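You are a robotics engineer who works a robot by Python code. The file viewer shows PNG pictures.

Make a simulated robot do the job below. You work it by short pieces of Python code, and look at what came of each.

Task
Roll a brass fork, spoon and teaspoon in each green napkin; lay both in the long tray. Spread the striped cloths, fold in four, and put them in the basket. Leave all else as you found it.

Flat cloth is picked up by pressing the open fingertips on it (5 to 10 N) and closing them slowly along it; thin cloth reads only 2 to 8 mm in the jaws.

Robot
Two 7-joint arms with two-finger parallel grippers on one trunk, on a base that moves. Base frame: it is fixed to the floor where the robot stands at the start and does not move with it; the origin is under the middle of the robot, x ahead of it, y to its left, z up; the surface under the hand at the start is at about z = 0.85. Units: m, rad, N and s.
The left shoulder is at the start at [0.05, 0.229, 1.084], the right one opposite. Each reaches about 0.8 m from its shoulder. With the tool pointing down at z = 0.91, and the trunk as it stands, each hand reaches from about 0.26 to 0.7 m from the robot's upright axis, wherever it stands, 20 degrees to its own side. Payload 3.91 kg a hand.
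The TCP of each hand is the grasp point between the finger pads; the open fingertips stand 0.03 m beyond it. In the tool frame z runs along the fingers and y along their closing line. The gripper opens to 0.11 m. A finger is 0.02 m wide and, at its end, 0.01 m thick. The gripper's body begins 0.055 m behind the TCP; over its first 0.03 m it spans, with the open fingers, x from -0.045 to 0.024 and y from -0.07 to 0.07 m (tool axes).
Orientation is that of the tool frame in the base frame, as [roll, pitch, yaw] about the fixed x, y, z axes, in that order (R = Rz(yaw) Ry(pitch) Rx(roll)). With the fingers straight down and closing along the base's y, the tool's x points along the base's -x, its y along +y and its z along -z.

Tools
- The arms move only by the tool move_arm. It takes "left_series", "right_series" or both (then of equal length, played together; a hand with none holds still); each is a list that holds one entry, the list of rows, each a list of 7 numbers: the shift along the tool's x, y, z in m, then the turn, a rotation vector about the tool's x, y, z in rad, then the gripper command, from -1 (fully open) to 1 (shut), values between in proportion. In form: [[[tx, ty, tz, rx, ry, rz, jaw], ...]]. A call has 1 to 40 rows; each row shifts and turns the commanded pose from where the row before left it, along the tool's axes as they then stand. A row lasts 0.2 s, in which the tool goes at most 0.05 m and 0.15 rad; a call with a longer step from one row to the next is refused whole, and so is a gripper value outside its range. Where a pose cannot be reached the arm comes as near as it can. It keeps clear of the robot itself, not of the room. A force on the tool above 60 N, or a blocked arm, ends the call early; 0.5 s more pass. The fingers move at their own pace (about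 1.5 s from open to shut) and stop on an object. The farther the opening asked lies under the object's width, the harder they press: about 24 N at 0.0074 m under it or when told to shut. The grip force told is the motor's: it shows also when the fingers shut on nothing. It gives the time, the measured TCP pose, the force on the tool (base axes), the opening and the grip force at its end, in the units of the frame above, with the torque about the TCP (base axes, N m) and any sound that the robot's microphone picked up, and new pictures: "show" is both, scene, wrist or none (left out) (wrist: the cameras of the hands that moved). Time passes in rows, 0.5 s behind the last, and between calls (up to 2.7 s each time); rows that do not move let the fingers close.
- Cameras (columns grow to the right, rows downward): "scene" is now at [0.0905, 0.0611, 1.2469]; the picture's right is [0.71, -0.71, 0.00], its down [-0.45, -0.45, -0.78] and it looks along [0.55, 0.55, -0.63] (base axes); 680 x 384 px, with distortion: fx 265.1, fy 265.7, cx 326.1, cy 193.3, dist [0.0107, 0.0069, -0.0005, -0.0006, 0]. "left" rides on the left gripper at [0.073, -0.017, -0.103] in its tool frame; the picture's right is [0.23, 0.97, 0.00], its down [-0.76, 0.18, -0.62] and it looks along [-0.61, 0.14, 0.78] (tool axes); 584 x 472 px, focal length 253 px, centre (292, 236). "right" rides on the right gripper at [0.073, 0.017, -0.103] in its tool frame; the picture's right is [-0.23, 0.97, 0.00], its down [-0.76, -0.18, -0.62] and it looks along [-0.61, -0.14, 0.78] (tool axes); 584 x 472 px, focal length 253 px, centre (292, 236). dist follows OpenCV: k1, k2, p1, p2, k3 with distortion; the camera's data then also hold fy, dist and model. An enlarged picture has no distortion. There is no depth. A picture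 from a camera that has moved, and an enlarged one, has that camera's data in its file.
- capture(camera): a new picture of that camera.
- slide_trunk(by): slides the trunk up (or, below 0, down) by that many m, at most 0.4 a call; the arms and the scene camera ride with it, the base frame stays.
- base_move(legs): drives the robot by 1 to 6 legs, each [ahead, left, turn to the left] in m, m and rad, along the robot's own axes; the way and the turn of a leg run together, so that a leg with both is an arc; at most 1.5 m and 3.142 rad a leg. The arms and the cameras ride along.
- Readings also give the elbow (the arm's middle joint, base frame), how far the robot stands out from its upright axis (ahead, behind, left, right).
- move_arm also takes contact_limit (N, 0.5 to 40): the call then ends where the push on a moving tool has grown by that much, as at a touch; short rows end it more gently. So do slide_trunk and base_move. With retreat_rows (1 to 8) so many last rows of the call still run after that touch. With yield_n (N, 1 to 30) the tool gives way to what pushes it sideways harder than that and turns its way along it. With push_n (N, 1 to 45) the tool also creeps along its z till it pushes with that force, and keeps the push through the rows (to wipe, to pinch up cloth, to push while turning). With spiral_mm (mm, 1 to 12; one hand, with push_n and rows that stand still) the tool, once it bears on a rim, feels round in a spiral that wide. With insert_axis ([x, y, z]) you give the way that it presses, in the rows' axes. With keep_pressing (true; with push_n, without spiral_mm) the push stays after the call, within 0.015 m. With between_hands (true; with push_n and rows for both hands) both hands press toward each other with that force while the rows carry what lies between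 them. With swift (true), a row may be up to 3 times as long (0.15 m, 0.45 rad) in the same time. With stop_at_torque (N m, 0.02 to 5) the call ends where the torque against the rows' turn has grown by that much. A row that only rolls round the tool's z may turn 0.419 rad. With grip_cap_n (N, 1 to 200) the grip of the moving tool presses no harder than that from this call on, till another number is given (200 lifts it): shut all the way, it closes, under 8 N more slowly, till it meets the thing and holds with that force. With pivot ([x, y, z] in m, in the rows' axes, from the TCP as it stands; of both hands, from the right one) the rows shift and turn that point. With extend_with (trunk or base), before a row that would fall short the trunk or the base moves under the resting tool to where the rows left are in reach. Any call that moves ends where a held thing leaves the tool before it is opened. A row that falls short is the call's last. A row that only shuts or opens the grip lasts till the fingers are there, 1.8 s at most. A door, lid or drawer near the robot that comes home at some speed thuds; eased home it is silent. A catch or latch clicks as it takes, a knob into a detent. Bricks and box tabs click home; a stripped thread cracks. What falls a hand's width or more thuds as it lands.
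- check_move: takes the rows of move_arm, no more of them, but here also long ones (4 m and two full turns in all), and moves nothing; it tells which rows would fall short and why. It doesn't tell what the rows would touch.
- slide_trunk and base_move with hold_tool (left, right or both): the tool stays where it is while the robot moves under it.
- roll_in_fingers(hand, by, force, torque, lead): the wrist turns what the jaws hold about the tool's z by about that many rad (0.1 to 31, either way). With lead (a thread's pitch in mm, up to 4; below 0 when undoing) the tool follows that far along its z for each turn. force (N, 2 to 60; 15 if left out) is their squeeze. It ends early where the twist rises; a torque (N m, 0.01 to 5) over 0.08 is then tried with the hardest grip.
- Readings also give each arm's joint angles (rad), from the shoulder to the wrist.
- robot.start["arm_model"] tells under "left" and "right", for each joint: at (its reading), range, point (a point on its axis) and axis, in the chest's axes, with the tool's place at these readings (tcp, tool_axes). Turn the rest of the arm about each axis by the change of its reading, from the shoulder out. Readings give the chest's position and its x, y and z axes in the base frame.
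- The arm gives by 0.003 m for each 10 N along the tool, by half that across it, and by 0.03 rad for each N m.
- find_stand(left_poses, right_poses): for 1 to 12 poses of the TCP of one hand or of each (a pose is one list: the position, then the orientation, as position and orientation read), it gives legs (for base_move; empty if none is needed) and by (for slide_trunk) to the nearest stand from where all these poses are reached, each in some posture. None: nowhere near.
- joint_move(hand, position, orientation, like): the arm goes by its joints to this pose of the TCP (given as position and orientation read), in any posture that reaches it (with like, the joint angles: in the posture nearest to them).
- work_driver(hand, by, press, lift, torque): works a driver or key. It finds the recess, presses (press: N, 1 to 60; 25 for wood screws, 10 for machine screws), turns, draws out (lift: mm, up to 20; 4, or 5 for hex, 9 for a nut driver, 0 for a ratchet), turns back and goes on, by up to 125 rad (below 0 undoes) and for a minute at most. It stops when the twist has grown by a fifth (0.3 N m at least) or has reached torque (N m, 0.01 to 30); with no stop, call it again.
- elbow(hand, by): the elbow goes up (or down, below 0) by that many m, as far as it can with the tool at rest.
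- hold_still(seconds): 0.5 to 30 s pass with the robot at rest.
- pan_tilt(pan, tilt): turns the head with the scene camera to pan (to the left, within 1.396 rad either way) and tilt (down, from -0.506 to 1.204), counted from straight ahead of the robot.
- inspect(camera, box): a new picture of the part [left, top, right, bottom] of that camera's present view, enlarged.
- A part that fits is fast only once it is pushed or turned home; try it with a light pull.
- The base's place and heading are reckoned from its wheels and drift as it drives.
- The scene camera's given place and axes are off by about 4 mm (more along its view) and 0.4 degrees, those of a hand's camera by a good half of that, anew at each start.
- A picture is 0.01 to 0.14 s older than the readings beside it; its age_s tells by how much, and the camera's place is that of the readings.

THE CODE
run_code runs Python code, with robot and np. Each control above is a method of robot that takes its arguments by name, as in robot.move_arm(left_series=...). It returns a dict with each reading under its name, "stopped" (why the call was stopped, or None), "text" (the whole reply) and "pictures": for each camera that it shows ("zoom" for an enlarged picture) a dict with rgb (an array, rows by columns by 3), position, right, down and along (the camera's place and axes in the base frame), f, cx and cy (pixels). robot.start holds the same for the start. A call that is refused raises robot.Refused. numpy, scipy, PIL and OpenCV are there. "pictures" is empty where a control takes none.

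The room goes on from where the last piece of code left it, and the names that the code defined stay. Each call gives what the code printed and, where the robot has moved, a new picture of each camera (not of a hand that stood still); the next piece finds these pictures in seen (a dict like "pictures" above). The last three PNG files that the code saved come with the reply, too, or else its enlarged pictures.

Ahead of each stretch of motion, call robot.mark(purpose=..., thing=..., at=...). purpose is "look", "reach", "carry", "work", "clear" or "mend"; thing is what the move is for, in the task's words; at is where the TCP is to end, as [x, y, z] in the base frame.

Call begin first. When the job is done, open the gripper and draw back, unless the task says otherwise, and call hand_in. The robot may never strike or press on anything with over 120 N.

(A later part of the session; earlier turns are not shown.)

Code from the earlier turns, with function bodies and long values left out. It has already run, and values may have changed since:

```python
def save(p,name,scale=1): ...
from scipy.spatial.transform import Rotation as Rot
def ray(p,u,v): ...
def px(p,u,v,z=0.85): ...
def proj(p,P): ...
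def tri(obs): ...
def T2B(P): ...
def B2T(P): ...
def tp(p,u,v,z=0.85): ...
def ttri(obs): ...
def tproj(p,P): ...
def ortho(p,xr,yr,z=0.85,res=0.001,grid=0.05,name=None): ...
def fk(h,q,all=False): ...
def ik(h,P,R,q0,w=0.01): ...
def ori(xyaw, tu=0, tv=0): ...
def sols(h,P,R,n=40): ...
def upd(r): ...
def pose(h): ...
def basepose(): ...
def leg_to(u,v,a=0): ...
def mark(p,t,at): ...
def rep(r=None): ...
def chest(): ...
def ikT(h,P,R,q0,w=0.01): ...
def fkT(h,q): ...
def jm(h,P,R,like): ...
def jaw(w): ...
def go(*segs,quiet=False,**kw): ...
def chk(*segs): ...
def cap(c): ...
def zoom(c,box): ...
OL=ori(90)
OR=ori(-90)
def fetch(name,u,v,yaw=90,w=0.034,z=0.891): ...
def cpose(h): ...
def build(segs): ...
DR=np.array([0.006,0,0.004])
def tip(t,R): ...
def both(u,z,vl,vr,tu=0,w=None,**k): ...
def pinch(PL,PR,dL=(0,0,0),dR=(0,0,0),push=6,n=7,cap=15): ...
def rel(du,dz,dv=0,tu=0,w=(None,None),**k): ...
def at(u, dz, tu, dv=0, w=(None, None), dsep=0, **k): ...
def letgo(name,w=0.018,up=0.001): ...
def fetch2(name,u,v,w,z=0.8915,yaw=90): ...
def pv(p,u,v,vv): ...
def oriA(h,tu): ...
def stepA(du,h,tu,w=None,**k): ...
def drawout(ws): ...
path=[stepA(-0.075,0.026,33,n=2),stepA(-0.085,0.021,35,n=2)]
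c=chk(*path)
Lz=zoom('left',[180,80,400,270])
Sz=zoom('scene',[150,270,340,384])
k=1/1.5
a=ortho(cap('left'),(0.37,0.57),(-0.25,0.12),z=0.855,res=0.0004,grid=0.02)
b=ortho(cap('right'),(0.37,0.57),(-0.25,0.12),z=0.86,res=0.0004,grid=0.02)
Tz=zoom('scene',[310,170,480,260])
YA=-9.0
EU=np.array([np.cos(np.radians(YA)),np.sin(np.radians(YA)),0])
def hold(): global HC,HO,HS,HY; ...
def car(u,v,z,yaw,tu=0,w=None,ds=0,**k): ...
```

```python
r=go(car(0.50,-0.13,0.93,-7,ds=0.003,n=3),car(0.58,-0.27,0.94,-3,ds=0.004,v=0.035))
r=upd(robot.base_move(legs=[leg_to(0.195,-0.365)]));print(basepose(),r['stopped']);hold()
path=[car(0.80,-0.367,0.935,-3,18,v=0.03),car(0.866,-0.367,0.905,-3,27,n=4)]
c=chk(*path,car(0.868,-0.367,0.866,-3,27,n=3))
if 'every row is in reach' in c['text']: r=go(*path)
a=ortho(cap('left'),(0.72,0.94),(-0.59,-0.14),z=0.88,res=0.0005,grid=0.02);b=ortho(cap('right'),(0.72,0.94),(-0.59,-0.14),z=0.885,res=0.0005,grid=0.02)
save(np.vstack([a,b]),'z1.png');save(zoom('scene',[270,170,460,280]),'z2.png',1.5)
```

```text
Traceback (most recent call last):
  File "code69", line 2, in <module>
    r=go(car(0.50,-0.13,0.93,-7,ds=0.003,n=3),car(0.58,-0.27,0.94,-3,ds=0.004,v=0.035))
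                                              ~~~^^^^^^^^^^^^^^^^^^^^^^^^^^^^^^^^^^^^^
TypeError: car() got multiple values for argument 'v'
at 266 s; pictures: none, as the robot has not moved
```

```python
def car(u,vv,z,yaw,tu=0,w=None,ds=0,**k):
    Z=Rot.from_euler('z',yaw,degrees=True).as_matrix();e=Z@[0,(HS+ds)/2,0];c=np.array([u,vv,z])
    Rl,Rr=Z@ori(90,tu),Z@ori(-90,tu)
    return dict(L=(tip(c+e,Rl),Rl,w),R=(tip(c-e,Rr)+DR,Rr,w),**k)
r=go(car(0.50,-0.13,0.93,-7,ds=0.003,n=3),car(0.58,-0.27,0.94,-3,ds=0.004,v=0.035))
r=upd(robot.base_move(legs=[leg_to(0.195,-0.365)]));print(basepose(),r['stopped']);hold()
path=[car(0.80,-0.367,0.935,-3,18,v=0.03),car(0.866,-0.367,0.905,-3,27,n=4)]
c=chk(*path,car(0.868,-0.367,0.866,-3,27,n=3))
if 'every row is in reach' in c['text']: r=go(*path)
a=ortho(cap('left'),(0.72,0.94),(-0.59,-0.14),z=0.88,res=0.0005,grid=0.02);b=ortho(cap('right'),(0.72,0.94),(-0.59,-0.14),z=0.885,res=0.0005,grid=0.02)
save(np.vstack([a,b]),'z1.png');save(zoom('scene',[270,170,460,280]),'z2.png',1.5)
```

```text
left [ 0.5859 -0.1436  0.9686] xyaw 87 z [-0.  0. -1.] w 0.0059 g 16.2 F [ 0.1 -0.7 -1. ] q [ 1.38  0.65 -1.54  1.79  1.41 -1.53 -0.48]
right [ 0.5785 -0.3976  0.9731] xyaw -93 z [ 0.  0. -1.] w 0.0048 g 17.1 F [-0.3  0.  -0.9] q [ 1.28  0.6  -1.4   1.81  1.34 -1.63 -0.33]
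  > left joints allow a turn about the tool's z of: [2.443, -3.491]
  > right joints allow a turn about the tool's z of: [3.491, -2.618]
[ 0.1928 -0.3662 -0.0041] None
centre [ 0.6331 -0.3561  0.9387] sep 0.2548290192556306 yaw -3.077304403891038
13 every row is in reach
left [ 0.8591 -0.2386  0.9313] xyaw 87 z [ 0.45 -0.02 -0.89] w 0.0059 g 16.2 F [-0.3 -1.2 -0.6] q [ 1.33  0.32 -1.54  1.01  1.08 -1.05 -0.81]
right [ 0.8511 -0.4926  0.9359] xyaw -93 z [ 0.45 -0.02 -0.89] w 0.0048 g 17.1 F [-0.9  0.5 -1. ] q [ 1.29  0.32 -1.45  1.06  0.97 -1.15 -0.69]
  > left joints allow a turn about the tool's z of: [2.269, -4.538]
  > right joints allow a turn about the tool's z of: [4.538, -2.443]
at 278 s; pictures: scene, right, left, z1.png, z2.png
```

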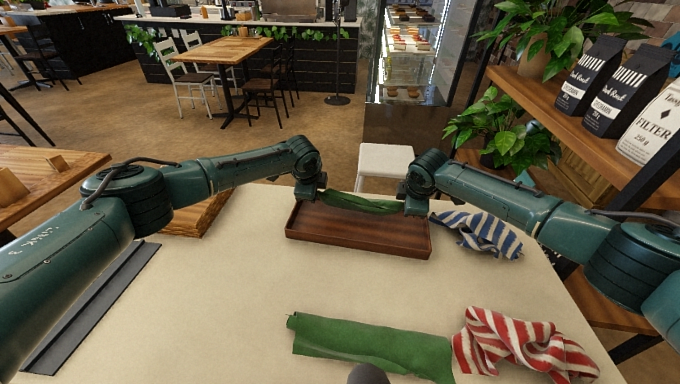

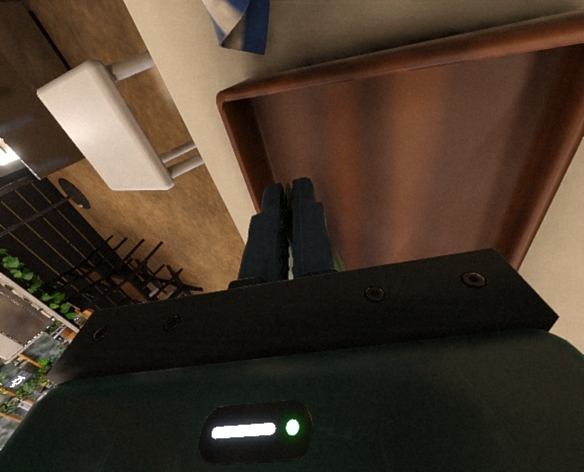

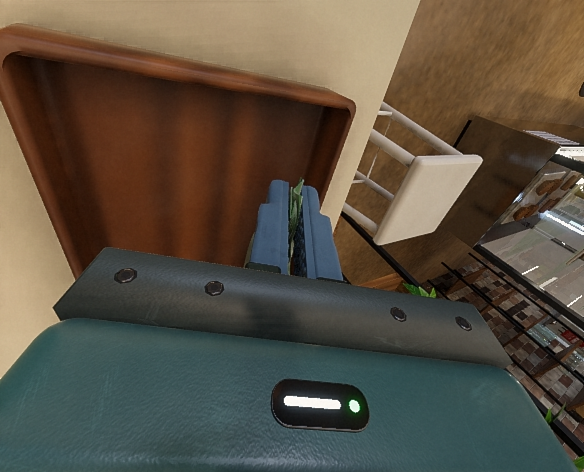

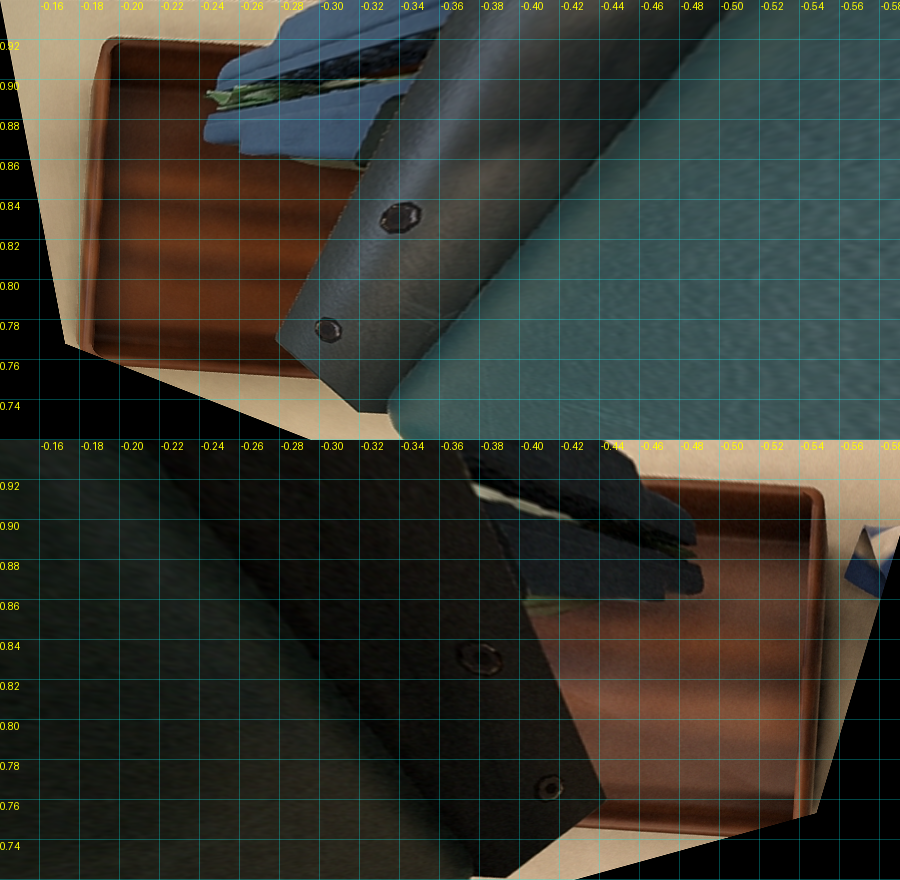

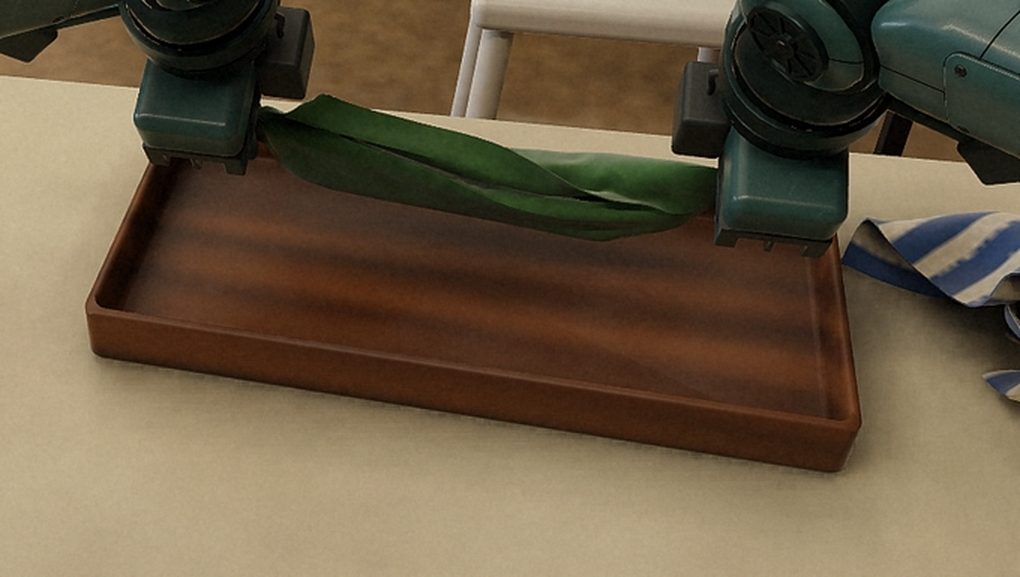

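```python
path=[car(0.879,-0.367,0.885,-3,32,n=2),car(0.882,-0.367,0.868,-3,35,n=3)]
c=chk(*path)
r=go(*path)
mark('clear','first rolled napkin',[0.82,-0.23,0.95])
r=go(car(0.882,-0.367,0.868,-3,35,w=0.018,n=4),car(0.862,-0.367,0.895,-3,33,ds=0.008,n=3),car(0.82,-0.367,0.925,-3,22,ds=0.012,n=2))
save(zoom('scene',[270,170,460,280]),'z1.png',1.5);save(zoom('left',[230,80,430,260]),'z2.png',1.5);save(zoom('right',[150,80,350,260]),'z3.png',1.5)
```

```text
5 every row is in reach
left [ 0.8715 -0.2389  0.893 ] xyaw 87 z [ 0.58 -0.03 -0.82] w 0.0059 g 16.4 F [-0.3 -0.7 -0.2] q [ 1.25  0.31 -1.57  0.99  0.89 -0.86 -0.69]
right [ 0.8644 -0.493   0.897 ] xyaw -93 z [ 0.58 -0.03 -0.82] w 0.0048 g 17.2 F [-0.3 -0.1 -0.5] q [ 1.21  0.3  -1.5   1.03  0.77 -0.98 -0.57]
  > left joints allow a turn about the tool's z of: [2.443, -4.538]
  > right joints allow a turn about the tool's z of: [4.363, -2.618]
left [ 0.8152 -0.2331  0.9534] xyaw 87 z [ 0.37 -0.02 -0.93] w 0.0178 g 0.1 F [-0.3 -0.5  0.4] q [ 1.37  0.44 -1.54  1.25  1.13 -1.19 -0.73]
right [ 0.8079 -0.5003  0.9558] xyaw -93 z [ 0.38 -0.02 -0.93] w 0.0178 g 0.1 F [-0.6 -0.1 -0.6] q [ 1.3   0.43 -1.42  1.29  1.02 -1.3  -0.63]
  > left joints allow a turn about the tool's z of: [2.269, -4.538]
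  > right joints allow a turn about the tool's z of: [4.538, -2.443]
at 282 s; pictures: scene, right, left, z1.png, z2.png, z3.png
```

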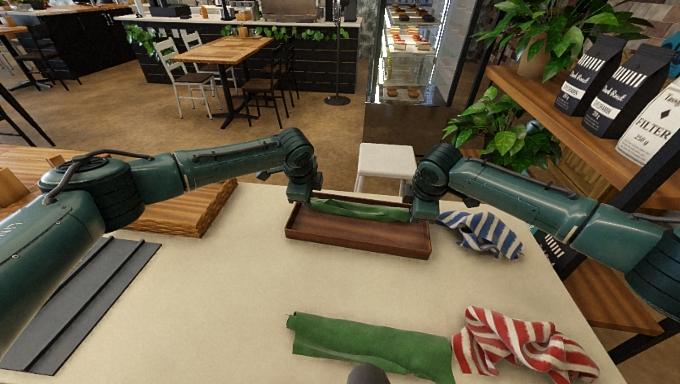

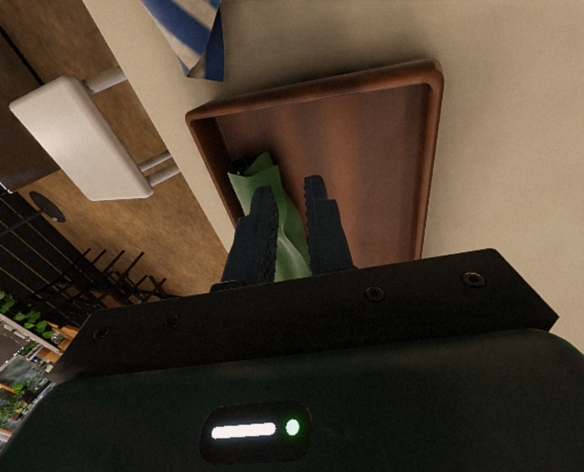

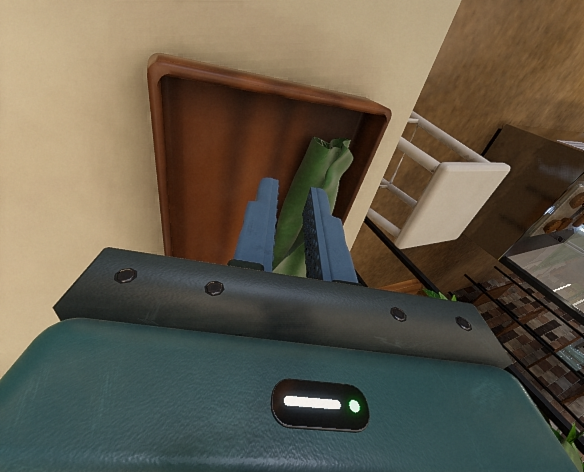

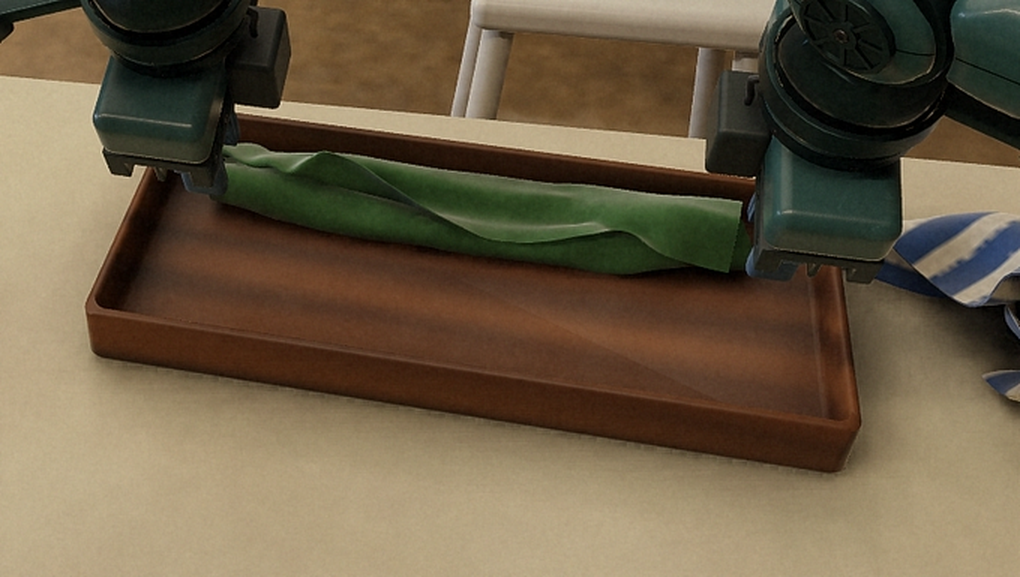

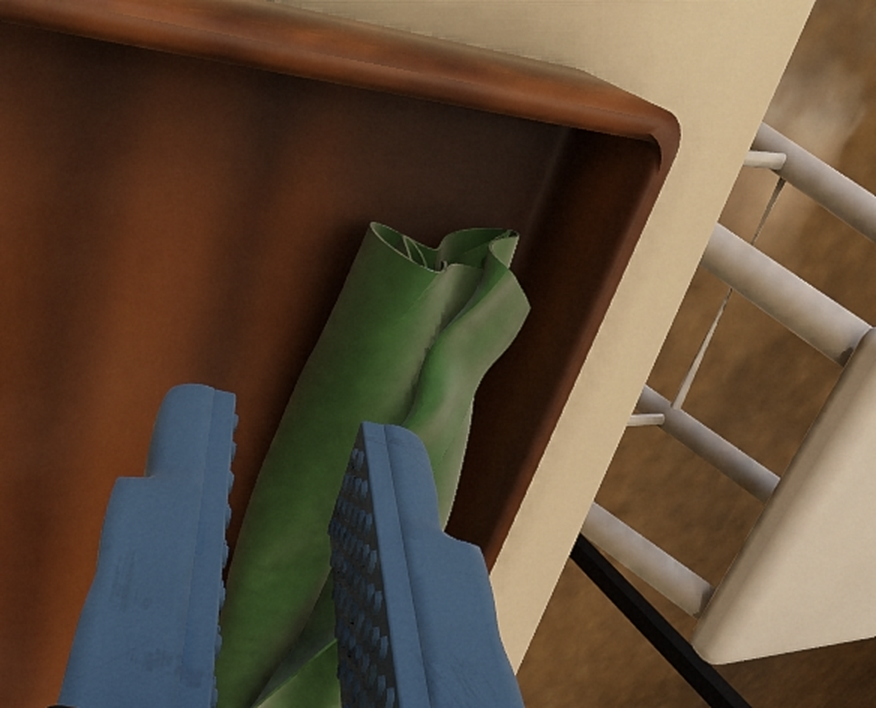

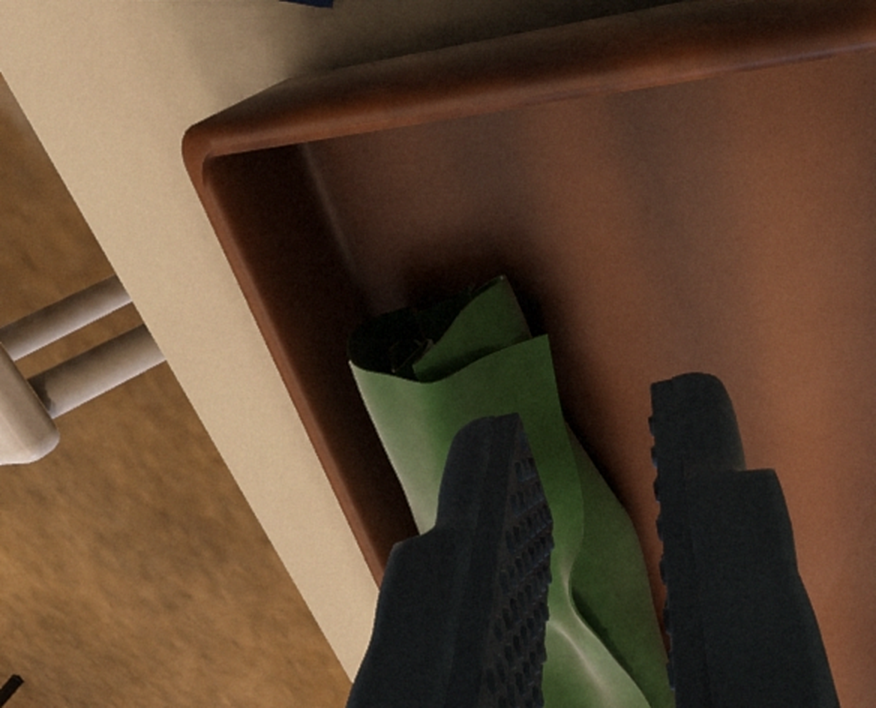

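```python
mark('reach','second rolled napkin',[0.535,-0.273,0.88])
r=go(dict(L=((0.60,-0.265,0.95),ori(89,5),0.05),R=((0.605,-0.515,0.955),ori(-91,5),0.05),v=0.04),dict(L=((0.535,-0.273,0.925),OL),R=((0.54,-0.522,0.93),OR),n=3))
a=ortho(cap('left'),(0.44,0.60),(-0.59,-0.22),z=0.855,res=0.0004,grid=0.02);b=ortho(cap('right'),(0.44,0.60),(-0.59,-0.22),z=0.86,res=0.0004,grid=0.02)
save(np.vstack([a,b]),'z1.png');save(zoom('scene',[270,170,460,280]),'z2.png',1.5);save(zoom('right',[180,110,380,260]),'z3.png',1.5)
```

```text
left [ 0.5347 -0.2731  0.9256] xyaw 90 z [-0.  0. -1.] w 0.05 g 0.1 F [-0.1 -0.1  0. ] q [ 1.26  0.61 -1.62  2.09  1.24 -1.51 -0.07]
right [ 0.5394 -0.5219  0.9312] xyaw -90 z [ 0.  0. -1.] w 0.05 g 0.0 F [-0.2 -0.2 -0.5] q [ 1.15  0.82 -1.47  2.16  1.22 -1.55 -0.25]
  > left joints allow a turn about the tool's z of: [2.967, -3.316]
  > right joints allow a turn about the tool's z of: [3.491, -2.793]
at 284 s; pictures: scene, right, left, z1.png, z2.png, z3.png
```

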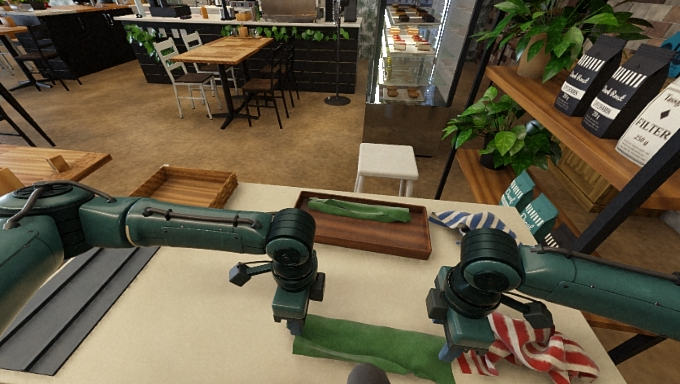

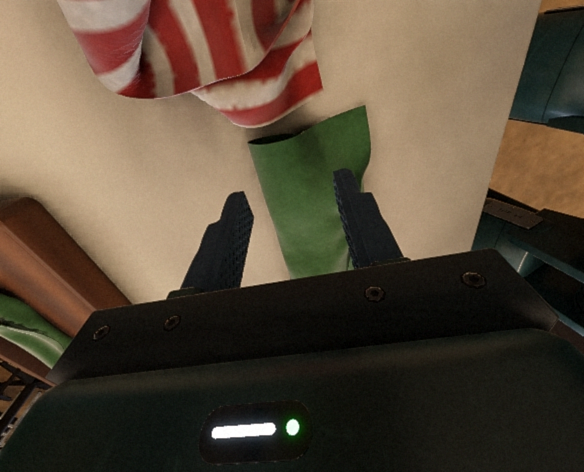

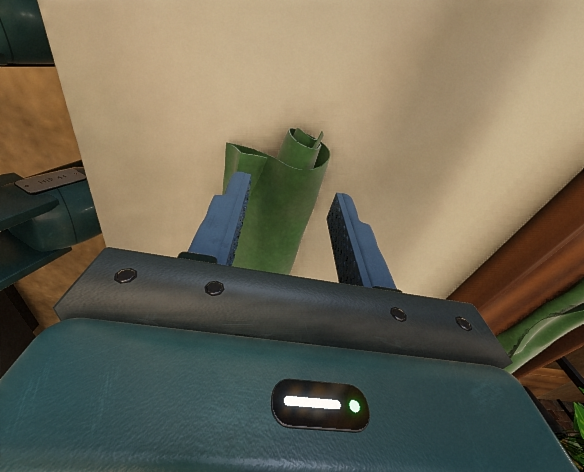

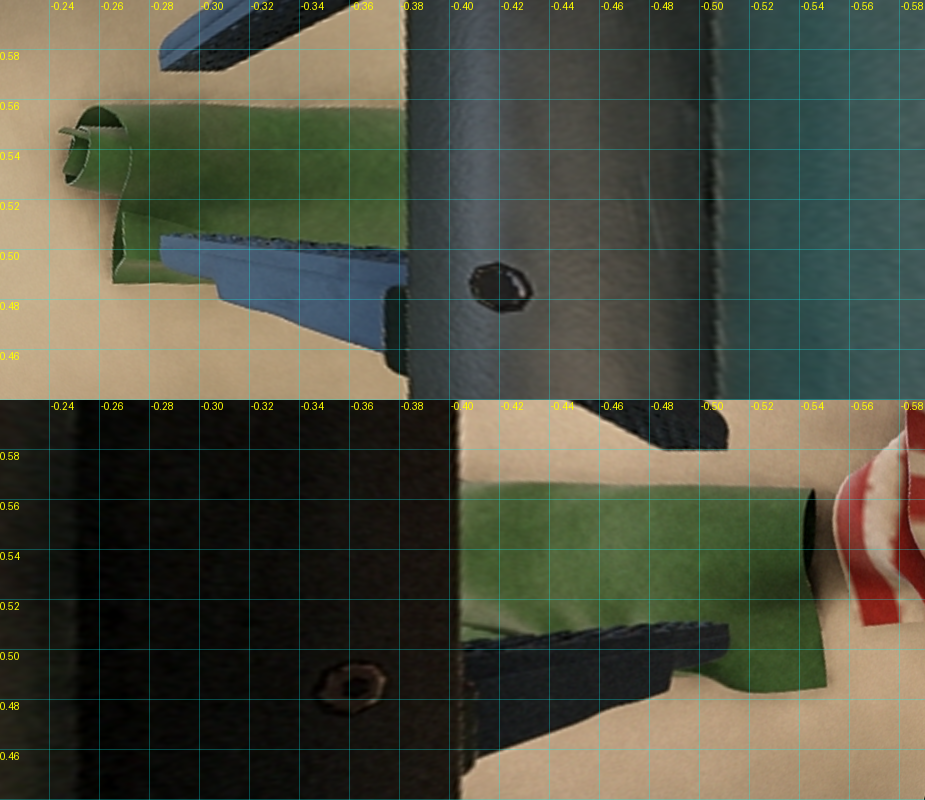

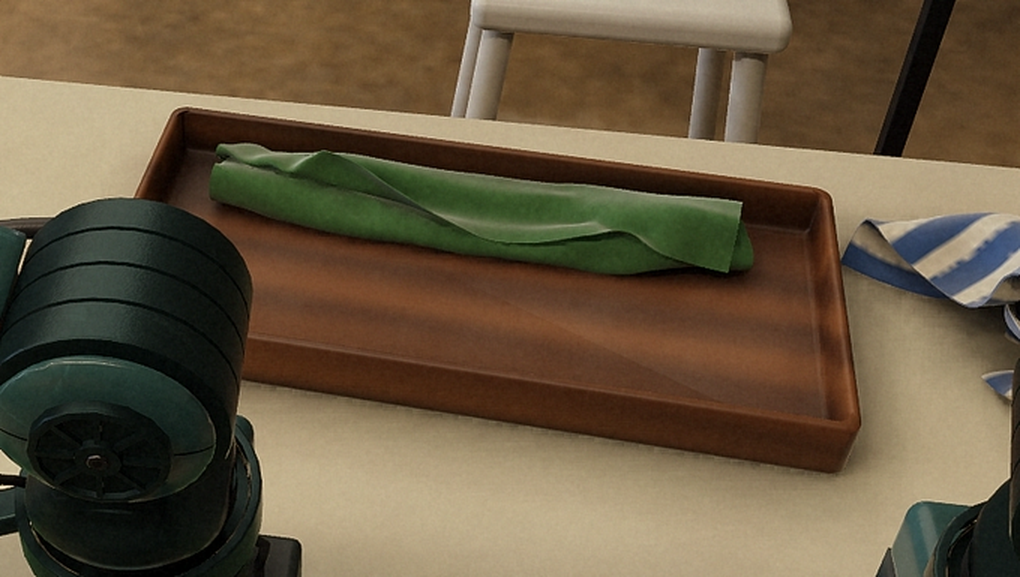

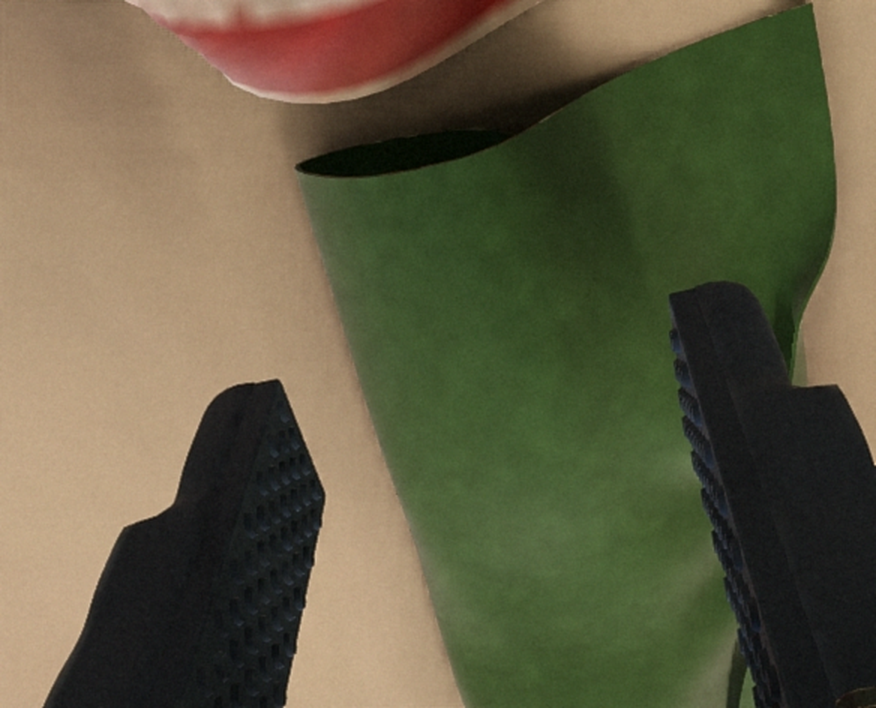

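```python
print(pose('left'),pose('right')) if True else None
s=cap('scene'); save(s,'s.png',2)
l=cap('left'); save(l,'l.png',1.5)
r=cap('right'); save(r,'r.png',1.5)
```

```text
(array([ 0.5347, -0.2731,  0.9256]), array([[-0.0011,  1.    , -0.0036],
       [ 1.    ,  0.0011,  0.002 ],
       [ 0.002 , -0.0036, -1.    ]])) (array([ 0.5394, -0.5219,  0.9312]), array([[ 0.0007, -1.    ,  0.0016],
       [-1.    , -0.0007,  0.002 ],
       [-0.002 , -0.0016, -1.    ]]))
at 284 s; pictures: s.png, l.png, r.png
```

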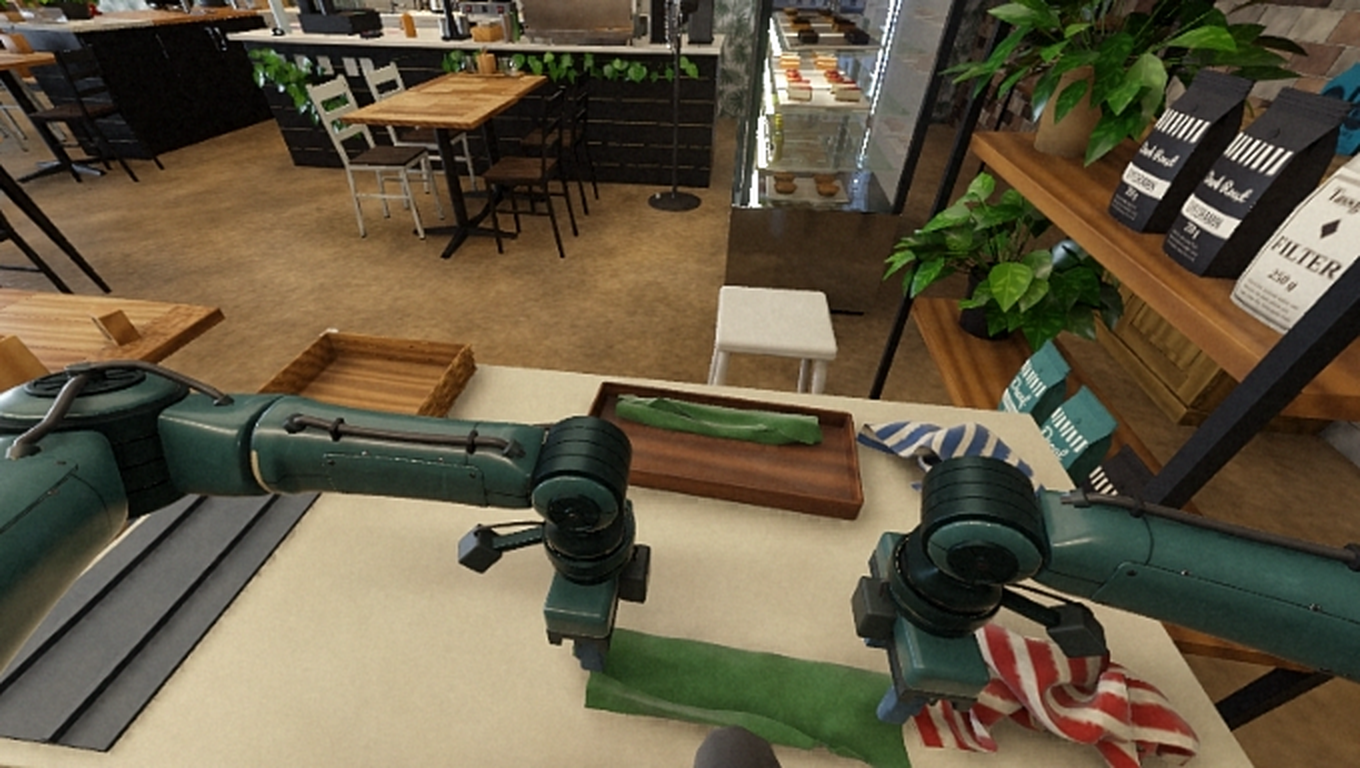

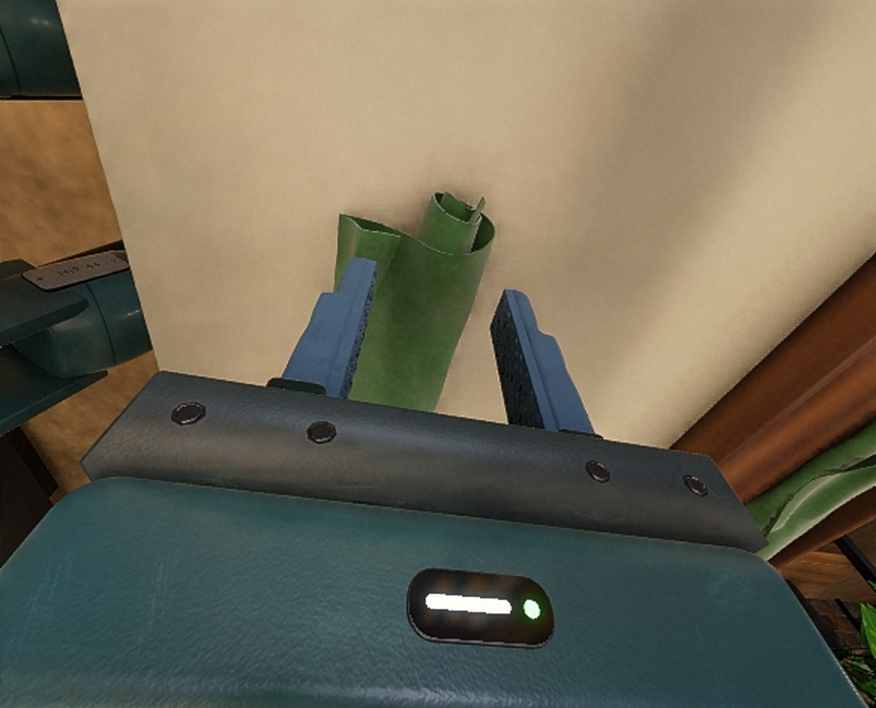

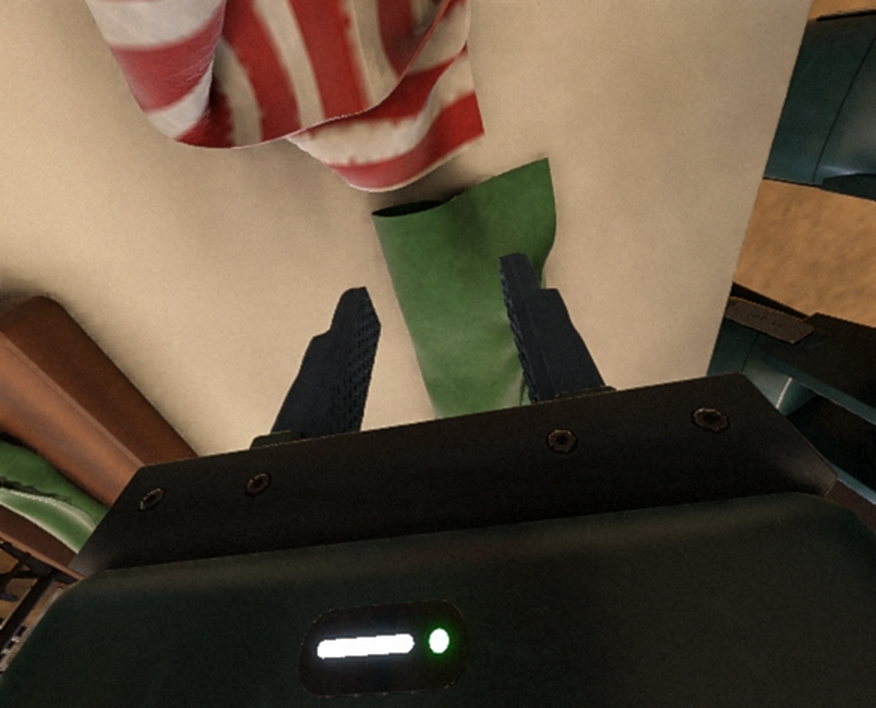

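```python
mark('reach','second rolled napkin',(0.538,-0.277,0.88))
go(dict(L=((0.538,-0.277,0.893),OL,0.05),R=((0.544,-0.520,0.897),OR,0.056),n=3))
pinch(np.array((0.538,-0.277,0.883)),np.array((0.544,-0.520,0.888)),push=5,n=10,cap=18)
hold()
```

```text
left [ 0.5383 -0.2777  0.8922] xyaw 90 z [-0.  0. -1.] w 0.05 g 0.1 F [-0.  -0.1  0.4] q [ 1.2   0.58 -1.66  2.03  1.17 -1.46 -0.09]
right [ 0.5441 -0.5202  0.8964] xyaw -90 z [ 0.  0. -1.] w 0.0559 g 0.1 F [-0.2 -0.2 -0.3] q [ 1.09  0.8  -1.51  2.1   1.14 -1.49 -0.27]
  > left joints allow a turn about the tool's z of: [2.967, -3.491]
  > right joints allow a turn about the tool's z of: [3.665, -2.793]
left [ 0.5376 -0.277   0.8806] xyaw 90 z [ 0.   -0.01 -1.  ] w 0.0052 g 22.6 F [-0.3 -1.4  4.7] q [ 1.18  0.58 -1.67  2.01  1.14 -1.43 -0.09]
right [ 0.544  -0.5196  0.8834] xyaw -90 z [-0.01  0.   -1.  ] w 0.0074 g 16.4 F [-1.2  0.8  4.5] q [ 1.07  0.79 -1.52  2.07  1.12 -1.47 -0.28]
  > left joints allow a turn about the tool's z of: [2.967, -3.491]
  > right joints allow a turn about the tool's z of: [3.665, -2.793]
centre [ 0.5378 -0.3984  0.85  ] sep 0.24232071893717877 yaw 0.024365902753181092
at 292 s; pictures: scene, right, left
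```

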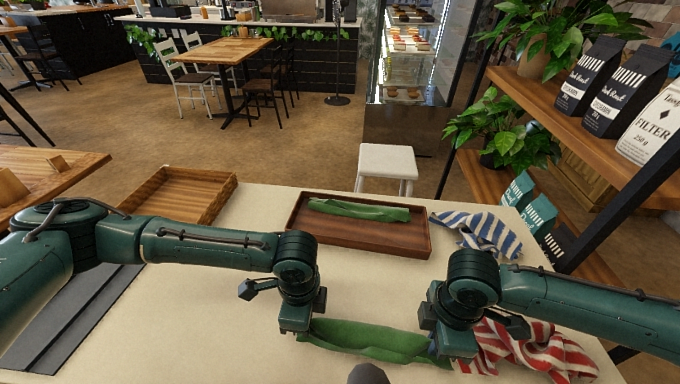

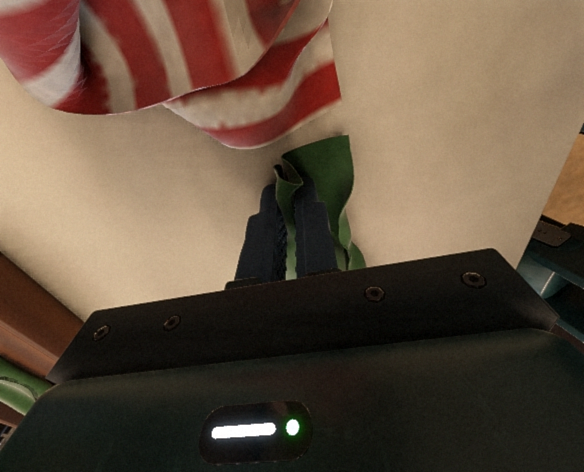

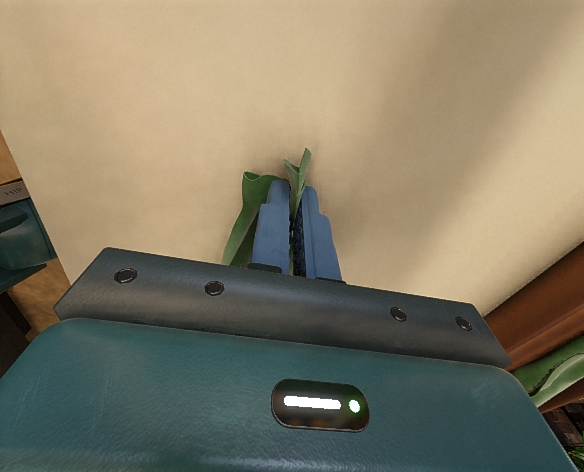

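```python
mark('carry','second rolled napkin',(0.80,-0.245,0.895))
print(chk(car(0.545,-0.398,0.875,0,ds=0.003,n=4),car(0.60,-0.39,0.925,-1,5,ds=0.004,n=5),car(0.815,-0.365,0.925,-3,20,ds=0.004,n=12),car(0.795,-0.365,0.865,-3,20,ds=0.004,n=6)))
go(car(0.545,-0.398,0.875,0,ds=0.003,n=4),car(0.60,-0.39,0.925,-1,5,ds=0.004,n=5))
z=zoom('scene',[270,230,510,384])
```

```text
27 every row is in reach
{'stopped': None, 'text': 'every row is in reach', 'every row is in reach': '', 'pictures': {}}
left [ 0.5997 -0.2674  0.9546] xyaw 89 z [ 0.08  0.   -1.  ] w 0.0048 g 22.6 F [-0.3 -0.7 -0.5] q [ 1.33  0.6  -1.56  1.96  1.26 -1.52 -0.22]
right [ 0.6013 -0.5133  0.958 ] xyaw -91 z [ 0.09  0.   -1.  ] w 0.007 g 17.0 F [-0.4  0.7 -1.1] q [ 1.22  0.75 -1.41  2.01  1.22 -1.58 -0.31]
  > left joints allow a turn about the tool's z of: [2.793, -3.491]
  > right joints allow a turn about the tool's z of: [3.491, -2.793]
at 294 s; pictures: scene, right, left, 377_zoom.png
```

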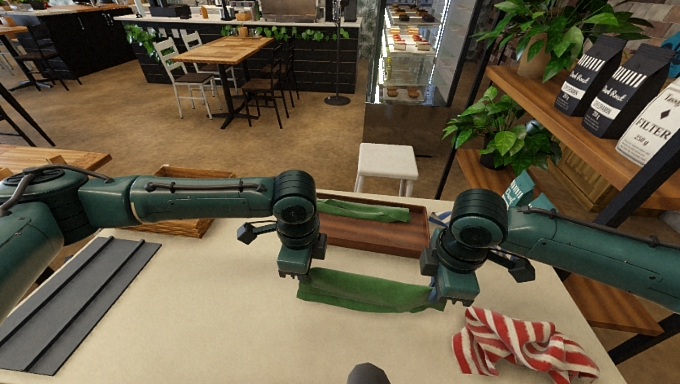

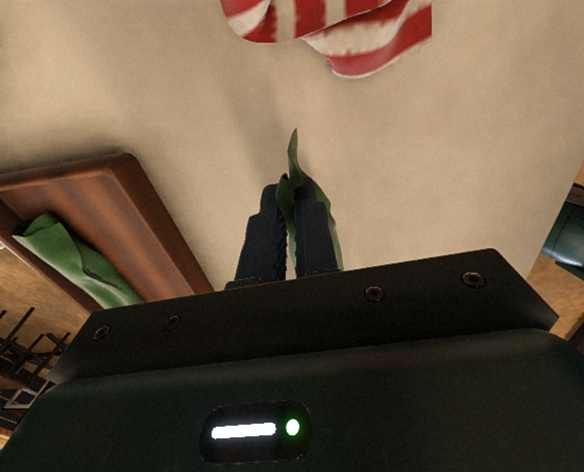

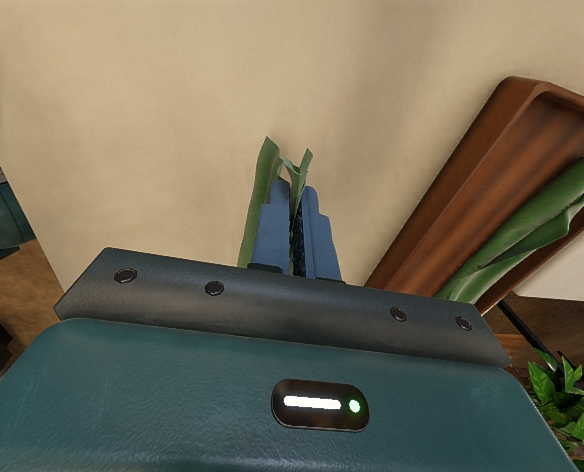

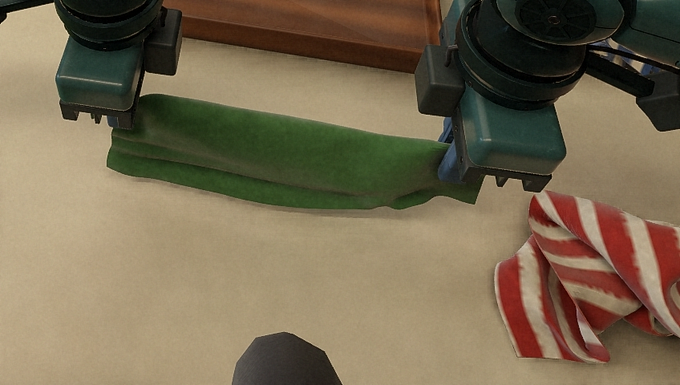

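```python
go(car(0.70,-0.378,0.94,-2,12,ds=0.004,n=6),car(0.80,-0.368,0.932,-3,19,ds=0.004,n=6),car(0.826,-0.367,0.895,-3,20,ds=0.004,n=5))
z=zoom('scene',[270,160,470,290])
```

```text
left [ 0.8226 -0.2433  0.9237] xyaw 87 z [ 0.34 -0.02 -0.94] w 0.0048 g 22.6 F [-0.4 -1.  -0.5] q [ 1.33  0.36 -1.55  1.12  1.14 -1.16 -0.78]
right [ 0.8146 -0.4894  0.9271] xyaw -93 z [ 0.34 -0.02 -0.94] w 0.0074 g 16.8 F [-0.3  0.  -1. ] q [ 1.26  0.35 -1.42  1.15  1.02 -1.27 -0.68]
  > left joints allow a turn about the tool's z of: [2.269, -4.538]
  > right joints allow a turn about the tool's z of: [4.363, -2.443]
at 299 s; pictures: scene, right, left, 380_zoom.png
```

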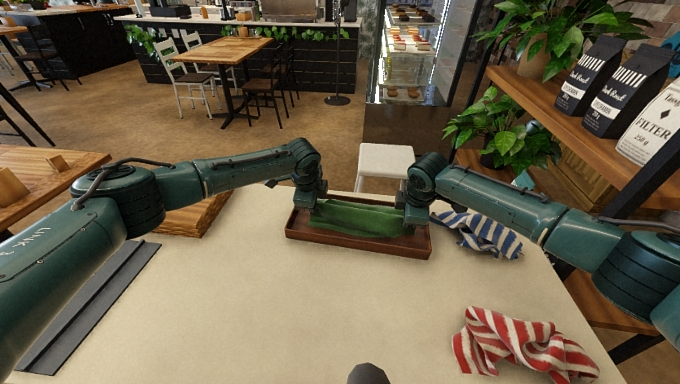

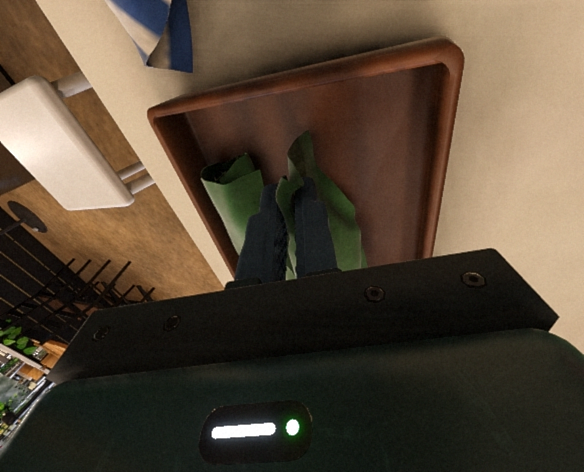

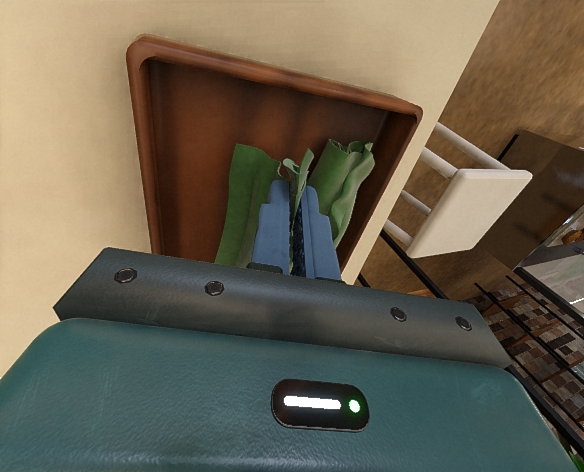

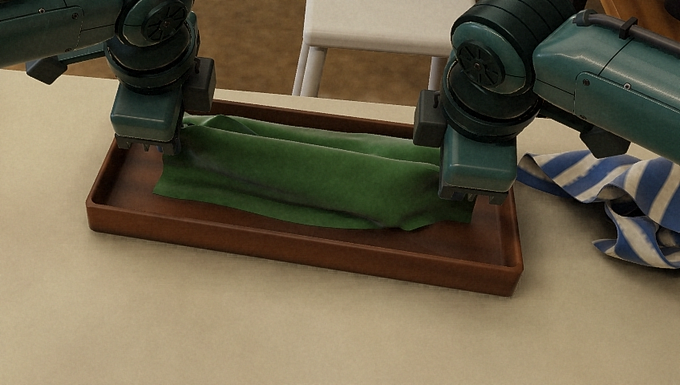

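```python
l=seen['left'];r=seen['right']
print(ttri([(l,237,144),(z,154,194)]))
print(ttri([(r,306,131),(z,470,221)]))
for zz in (0.856,0.865,0.875): print(zz,tp(z,154,194,zz),tp(z,300,225,zz),tp(z,410,230,zz),tp(z,470,221,zz),tp(l,237,144,zz),tp(r,306,131,zz))
```

```text
(array([ 0.8055, -0.2272,  0.8585]), [array([-1.1, -1.4]), array([ 0.8, -0.7])])
(array([ 0.8221, -0.5127,  0.8522]), [array([ 2.5, -3.8]), array([-1.9, -2.6])])
0.856 [ 0.8068 -0.226   0.856 ] [ 0.7884 -0.3624  0.856 ] [ 0.7968 -0.4592  0.856 ] [ 0.8155 -0.5129  0.856 ] [ 0.8067 -0.229   0.856 ] [ 0.8229 -0.5117  0.856 ]
0.865 [ 0.7984 -0.2281  0.865 ] [ 0.7803 -0.3623  0.865 ] [ 0.7885 -0.4574  0.865 ] [ 0.8068 -0.5102  0.865 ] [ 0.8049 -0.2255  0.865 ] [ 0.8194 -0.5143  0.865 ]
0.875 [ 0.7889 -0.2305  0.875 ] [ 0.7712 -0.3621  0.875 ] [ 0.7792 -0.4554  0.875 ] [ 0.7972 -0.5072  0.875 ] [ 0.8029 -0.2216  0.875 ] [ 0.8155 -0.5171  0.875 ]
at 299 s; pictures: none, as the robot has not moved
```

```python
go(car(0.815,-0.367,0.889,-3,20,ds=0.004,n=3),car(0.797,-0.367,0.879,-3,18,ds=0.003,n=4),car(0.793,-0.367,0.863,-3,16,ds=0.001,n=4))
z=zoom('scene',[270,160,470,290])
```

```text
left [ 0.7905 -0.2453  0.8917] xyaw 87 z [ 0.28 -0.02 -0.96] w 0.0048 g 22.8 F [-0.2 -0.2  0.5] q [ 1.27  0.39 -1.56  1.2   1.14 -1.18 -0.73]
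right [ 0.7851 -0.4883  0.8955] xyaw -93 z [ 0.28 -0.02 -0.96] w 0.0074 g 17.0 F [-0.6  0.2 -0.3] q [ 1.22  0.38 -1.46  1.23  1.03 -1.27 -0.63]
  > left joints allow a turn about the tool's z of: [2.269, -4.538]
  > right joints allow a turn about the tool's z of: [4.538, -2.443]
at 302 s; pictures: scene, right, left, 383_zoom.png
```

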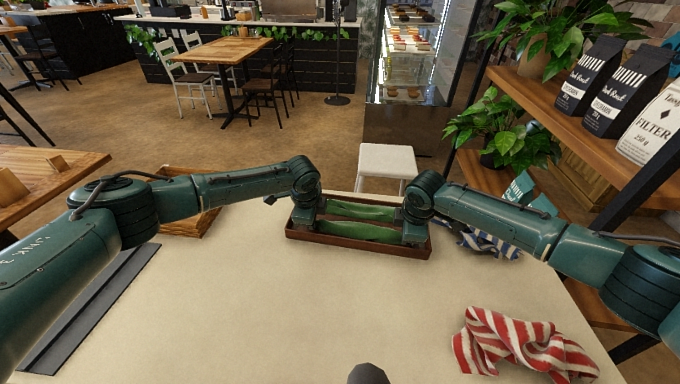

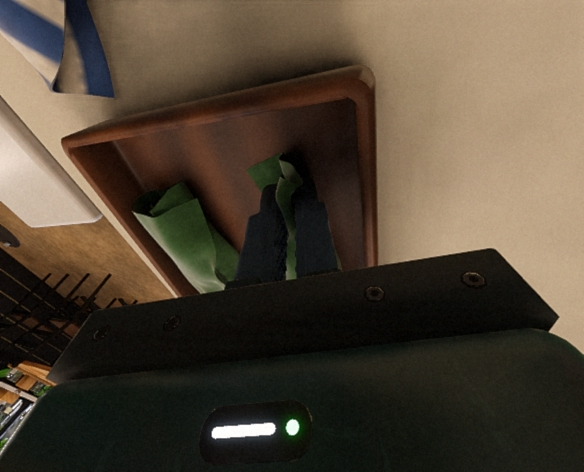

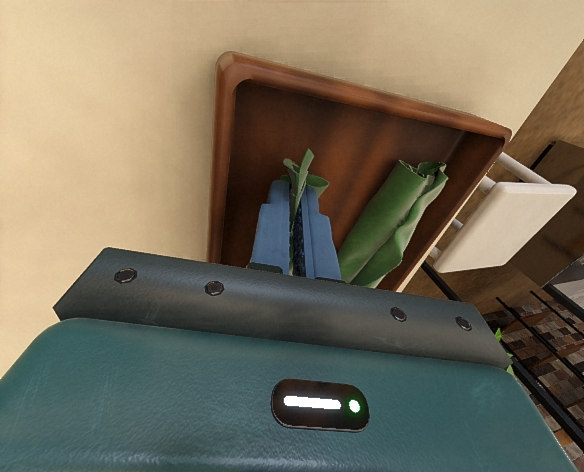

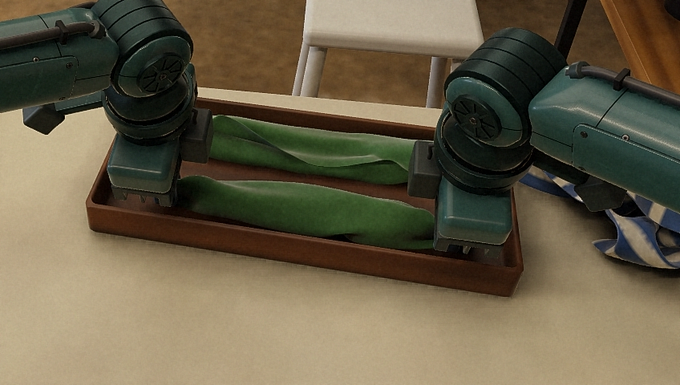

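```python
mark('clear','second rolled napkin',(0.76,-0.245,0.97))
go(car(0.793,-0.367,0.863,-3,16,w=0.02,ds=0.001,n=3),car(0.788,-0.367,0.885,-3,16,w=0.022,ds=0.004,n=3),car(0.765,-0.367,0.95,-3,14,w=0.03,ds=0.01,n=4))
z1=zoom('scene',[270,160,470,290])
z2=zoom('scene',[430,280,620,384])
z3=zoom('scene',[410,185,550,275])
```

```text
left [ 0.7652 -0.2412  0.9799] xyaw 87 z [ 0.24 -0.01 -0.97] w 0.03 g 0.1 F [-0.1 -0.4  0. ] q [ 1.41  0.48 -1.52  1.41  1.24 -1.38 -0.67]
right [ 0.7574 -0.4933  0.9834] xyaw -93 z [ 0.24 -0.01 -0.97] w 0.0303 g 0.0 F [-0.2  0.1 -0.9] q [ 1.32  0.48 -1.38  1.45  1.14 -1.49 -0.58]
  > left joints allow a turn about the tool's z of: [2.269, -4.538]
  > right joints allow a turn about the tool's z of: [4.538, -2.443]
at 304 s; pictures: scene, right, left, 386_zoom.png, 387_zoom.png, 388_zoom.png
```

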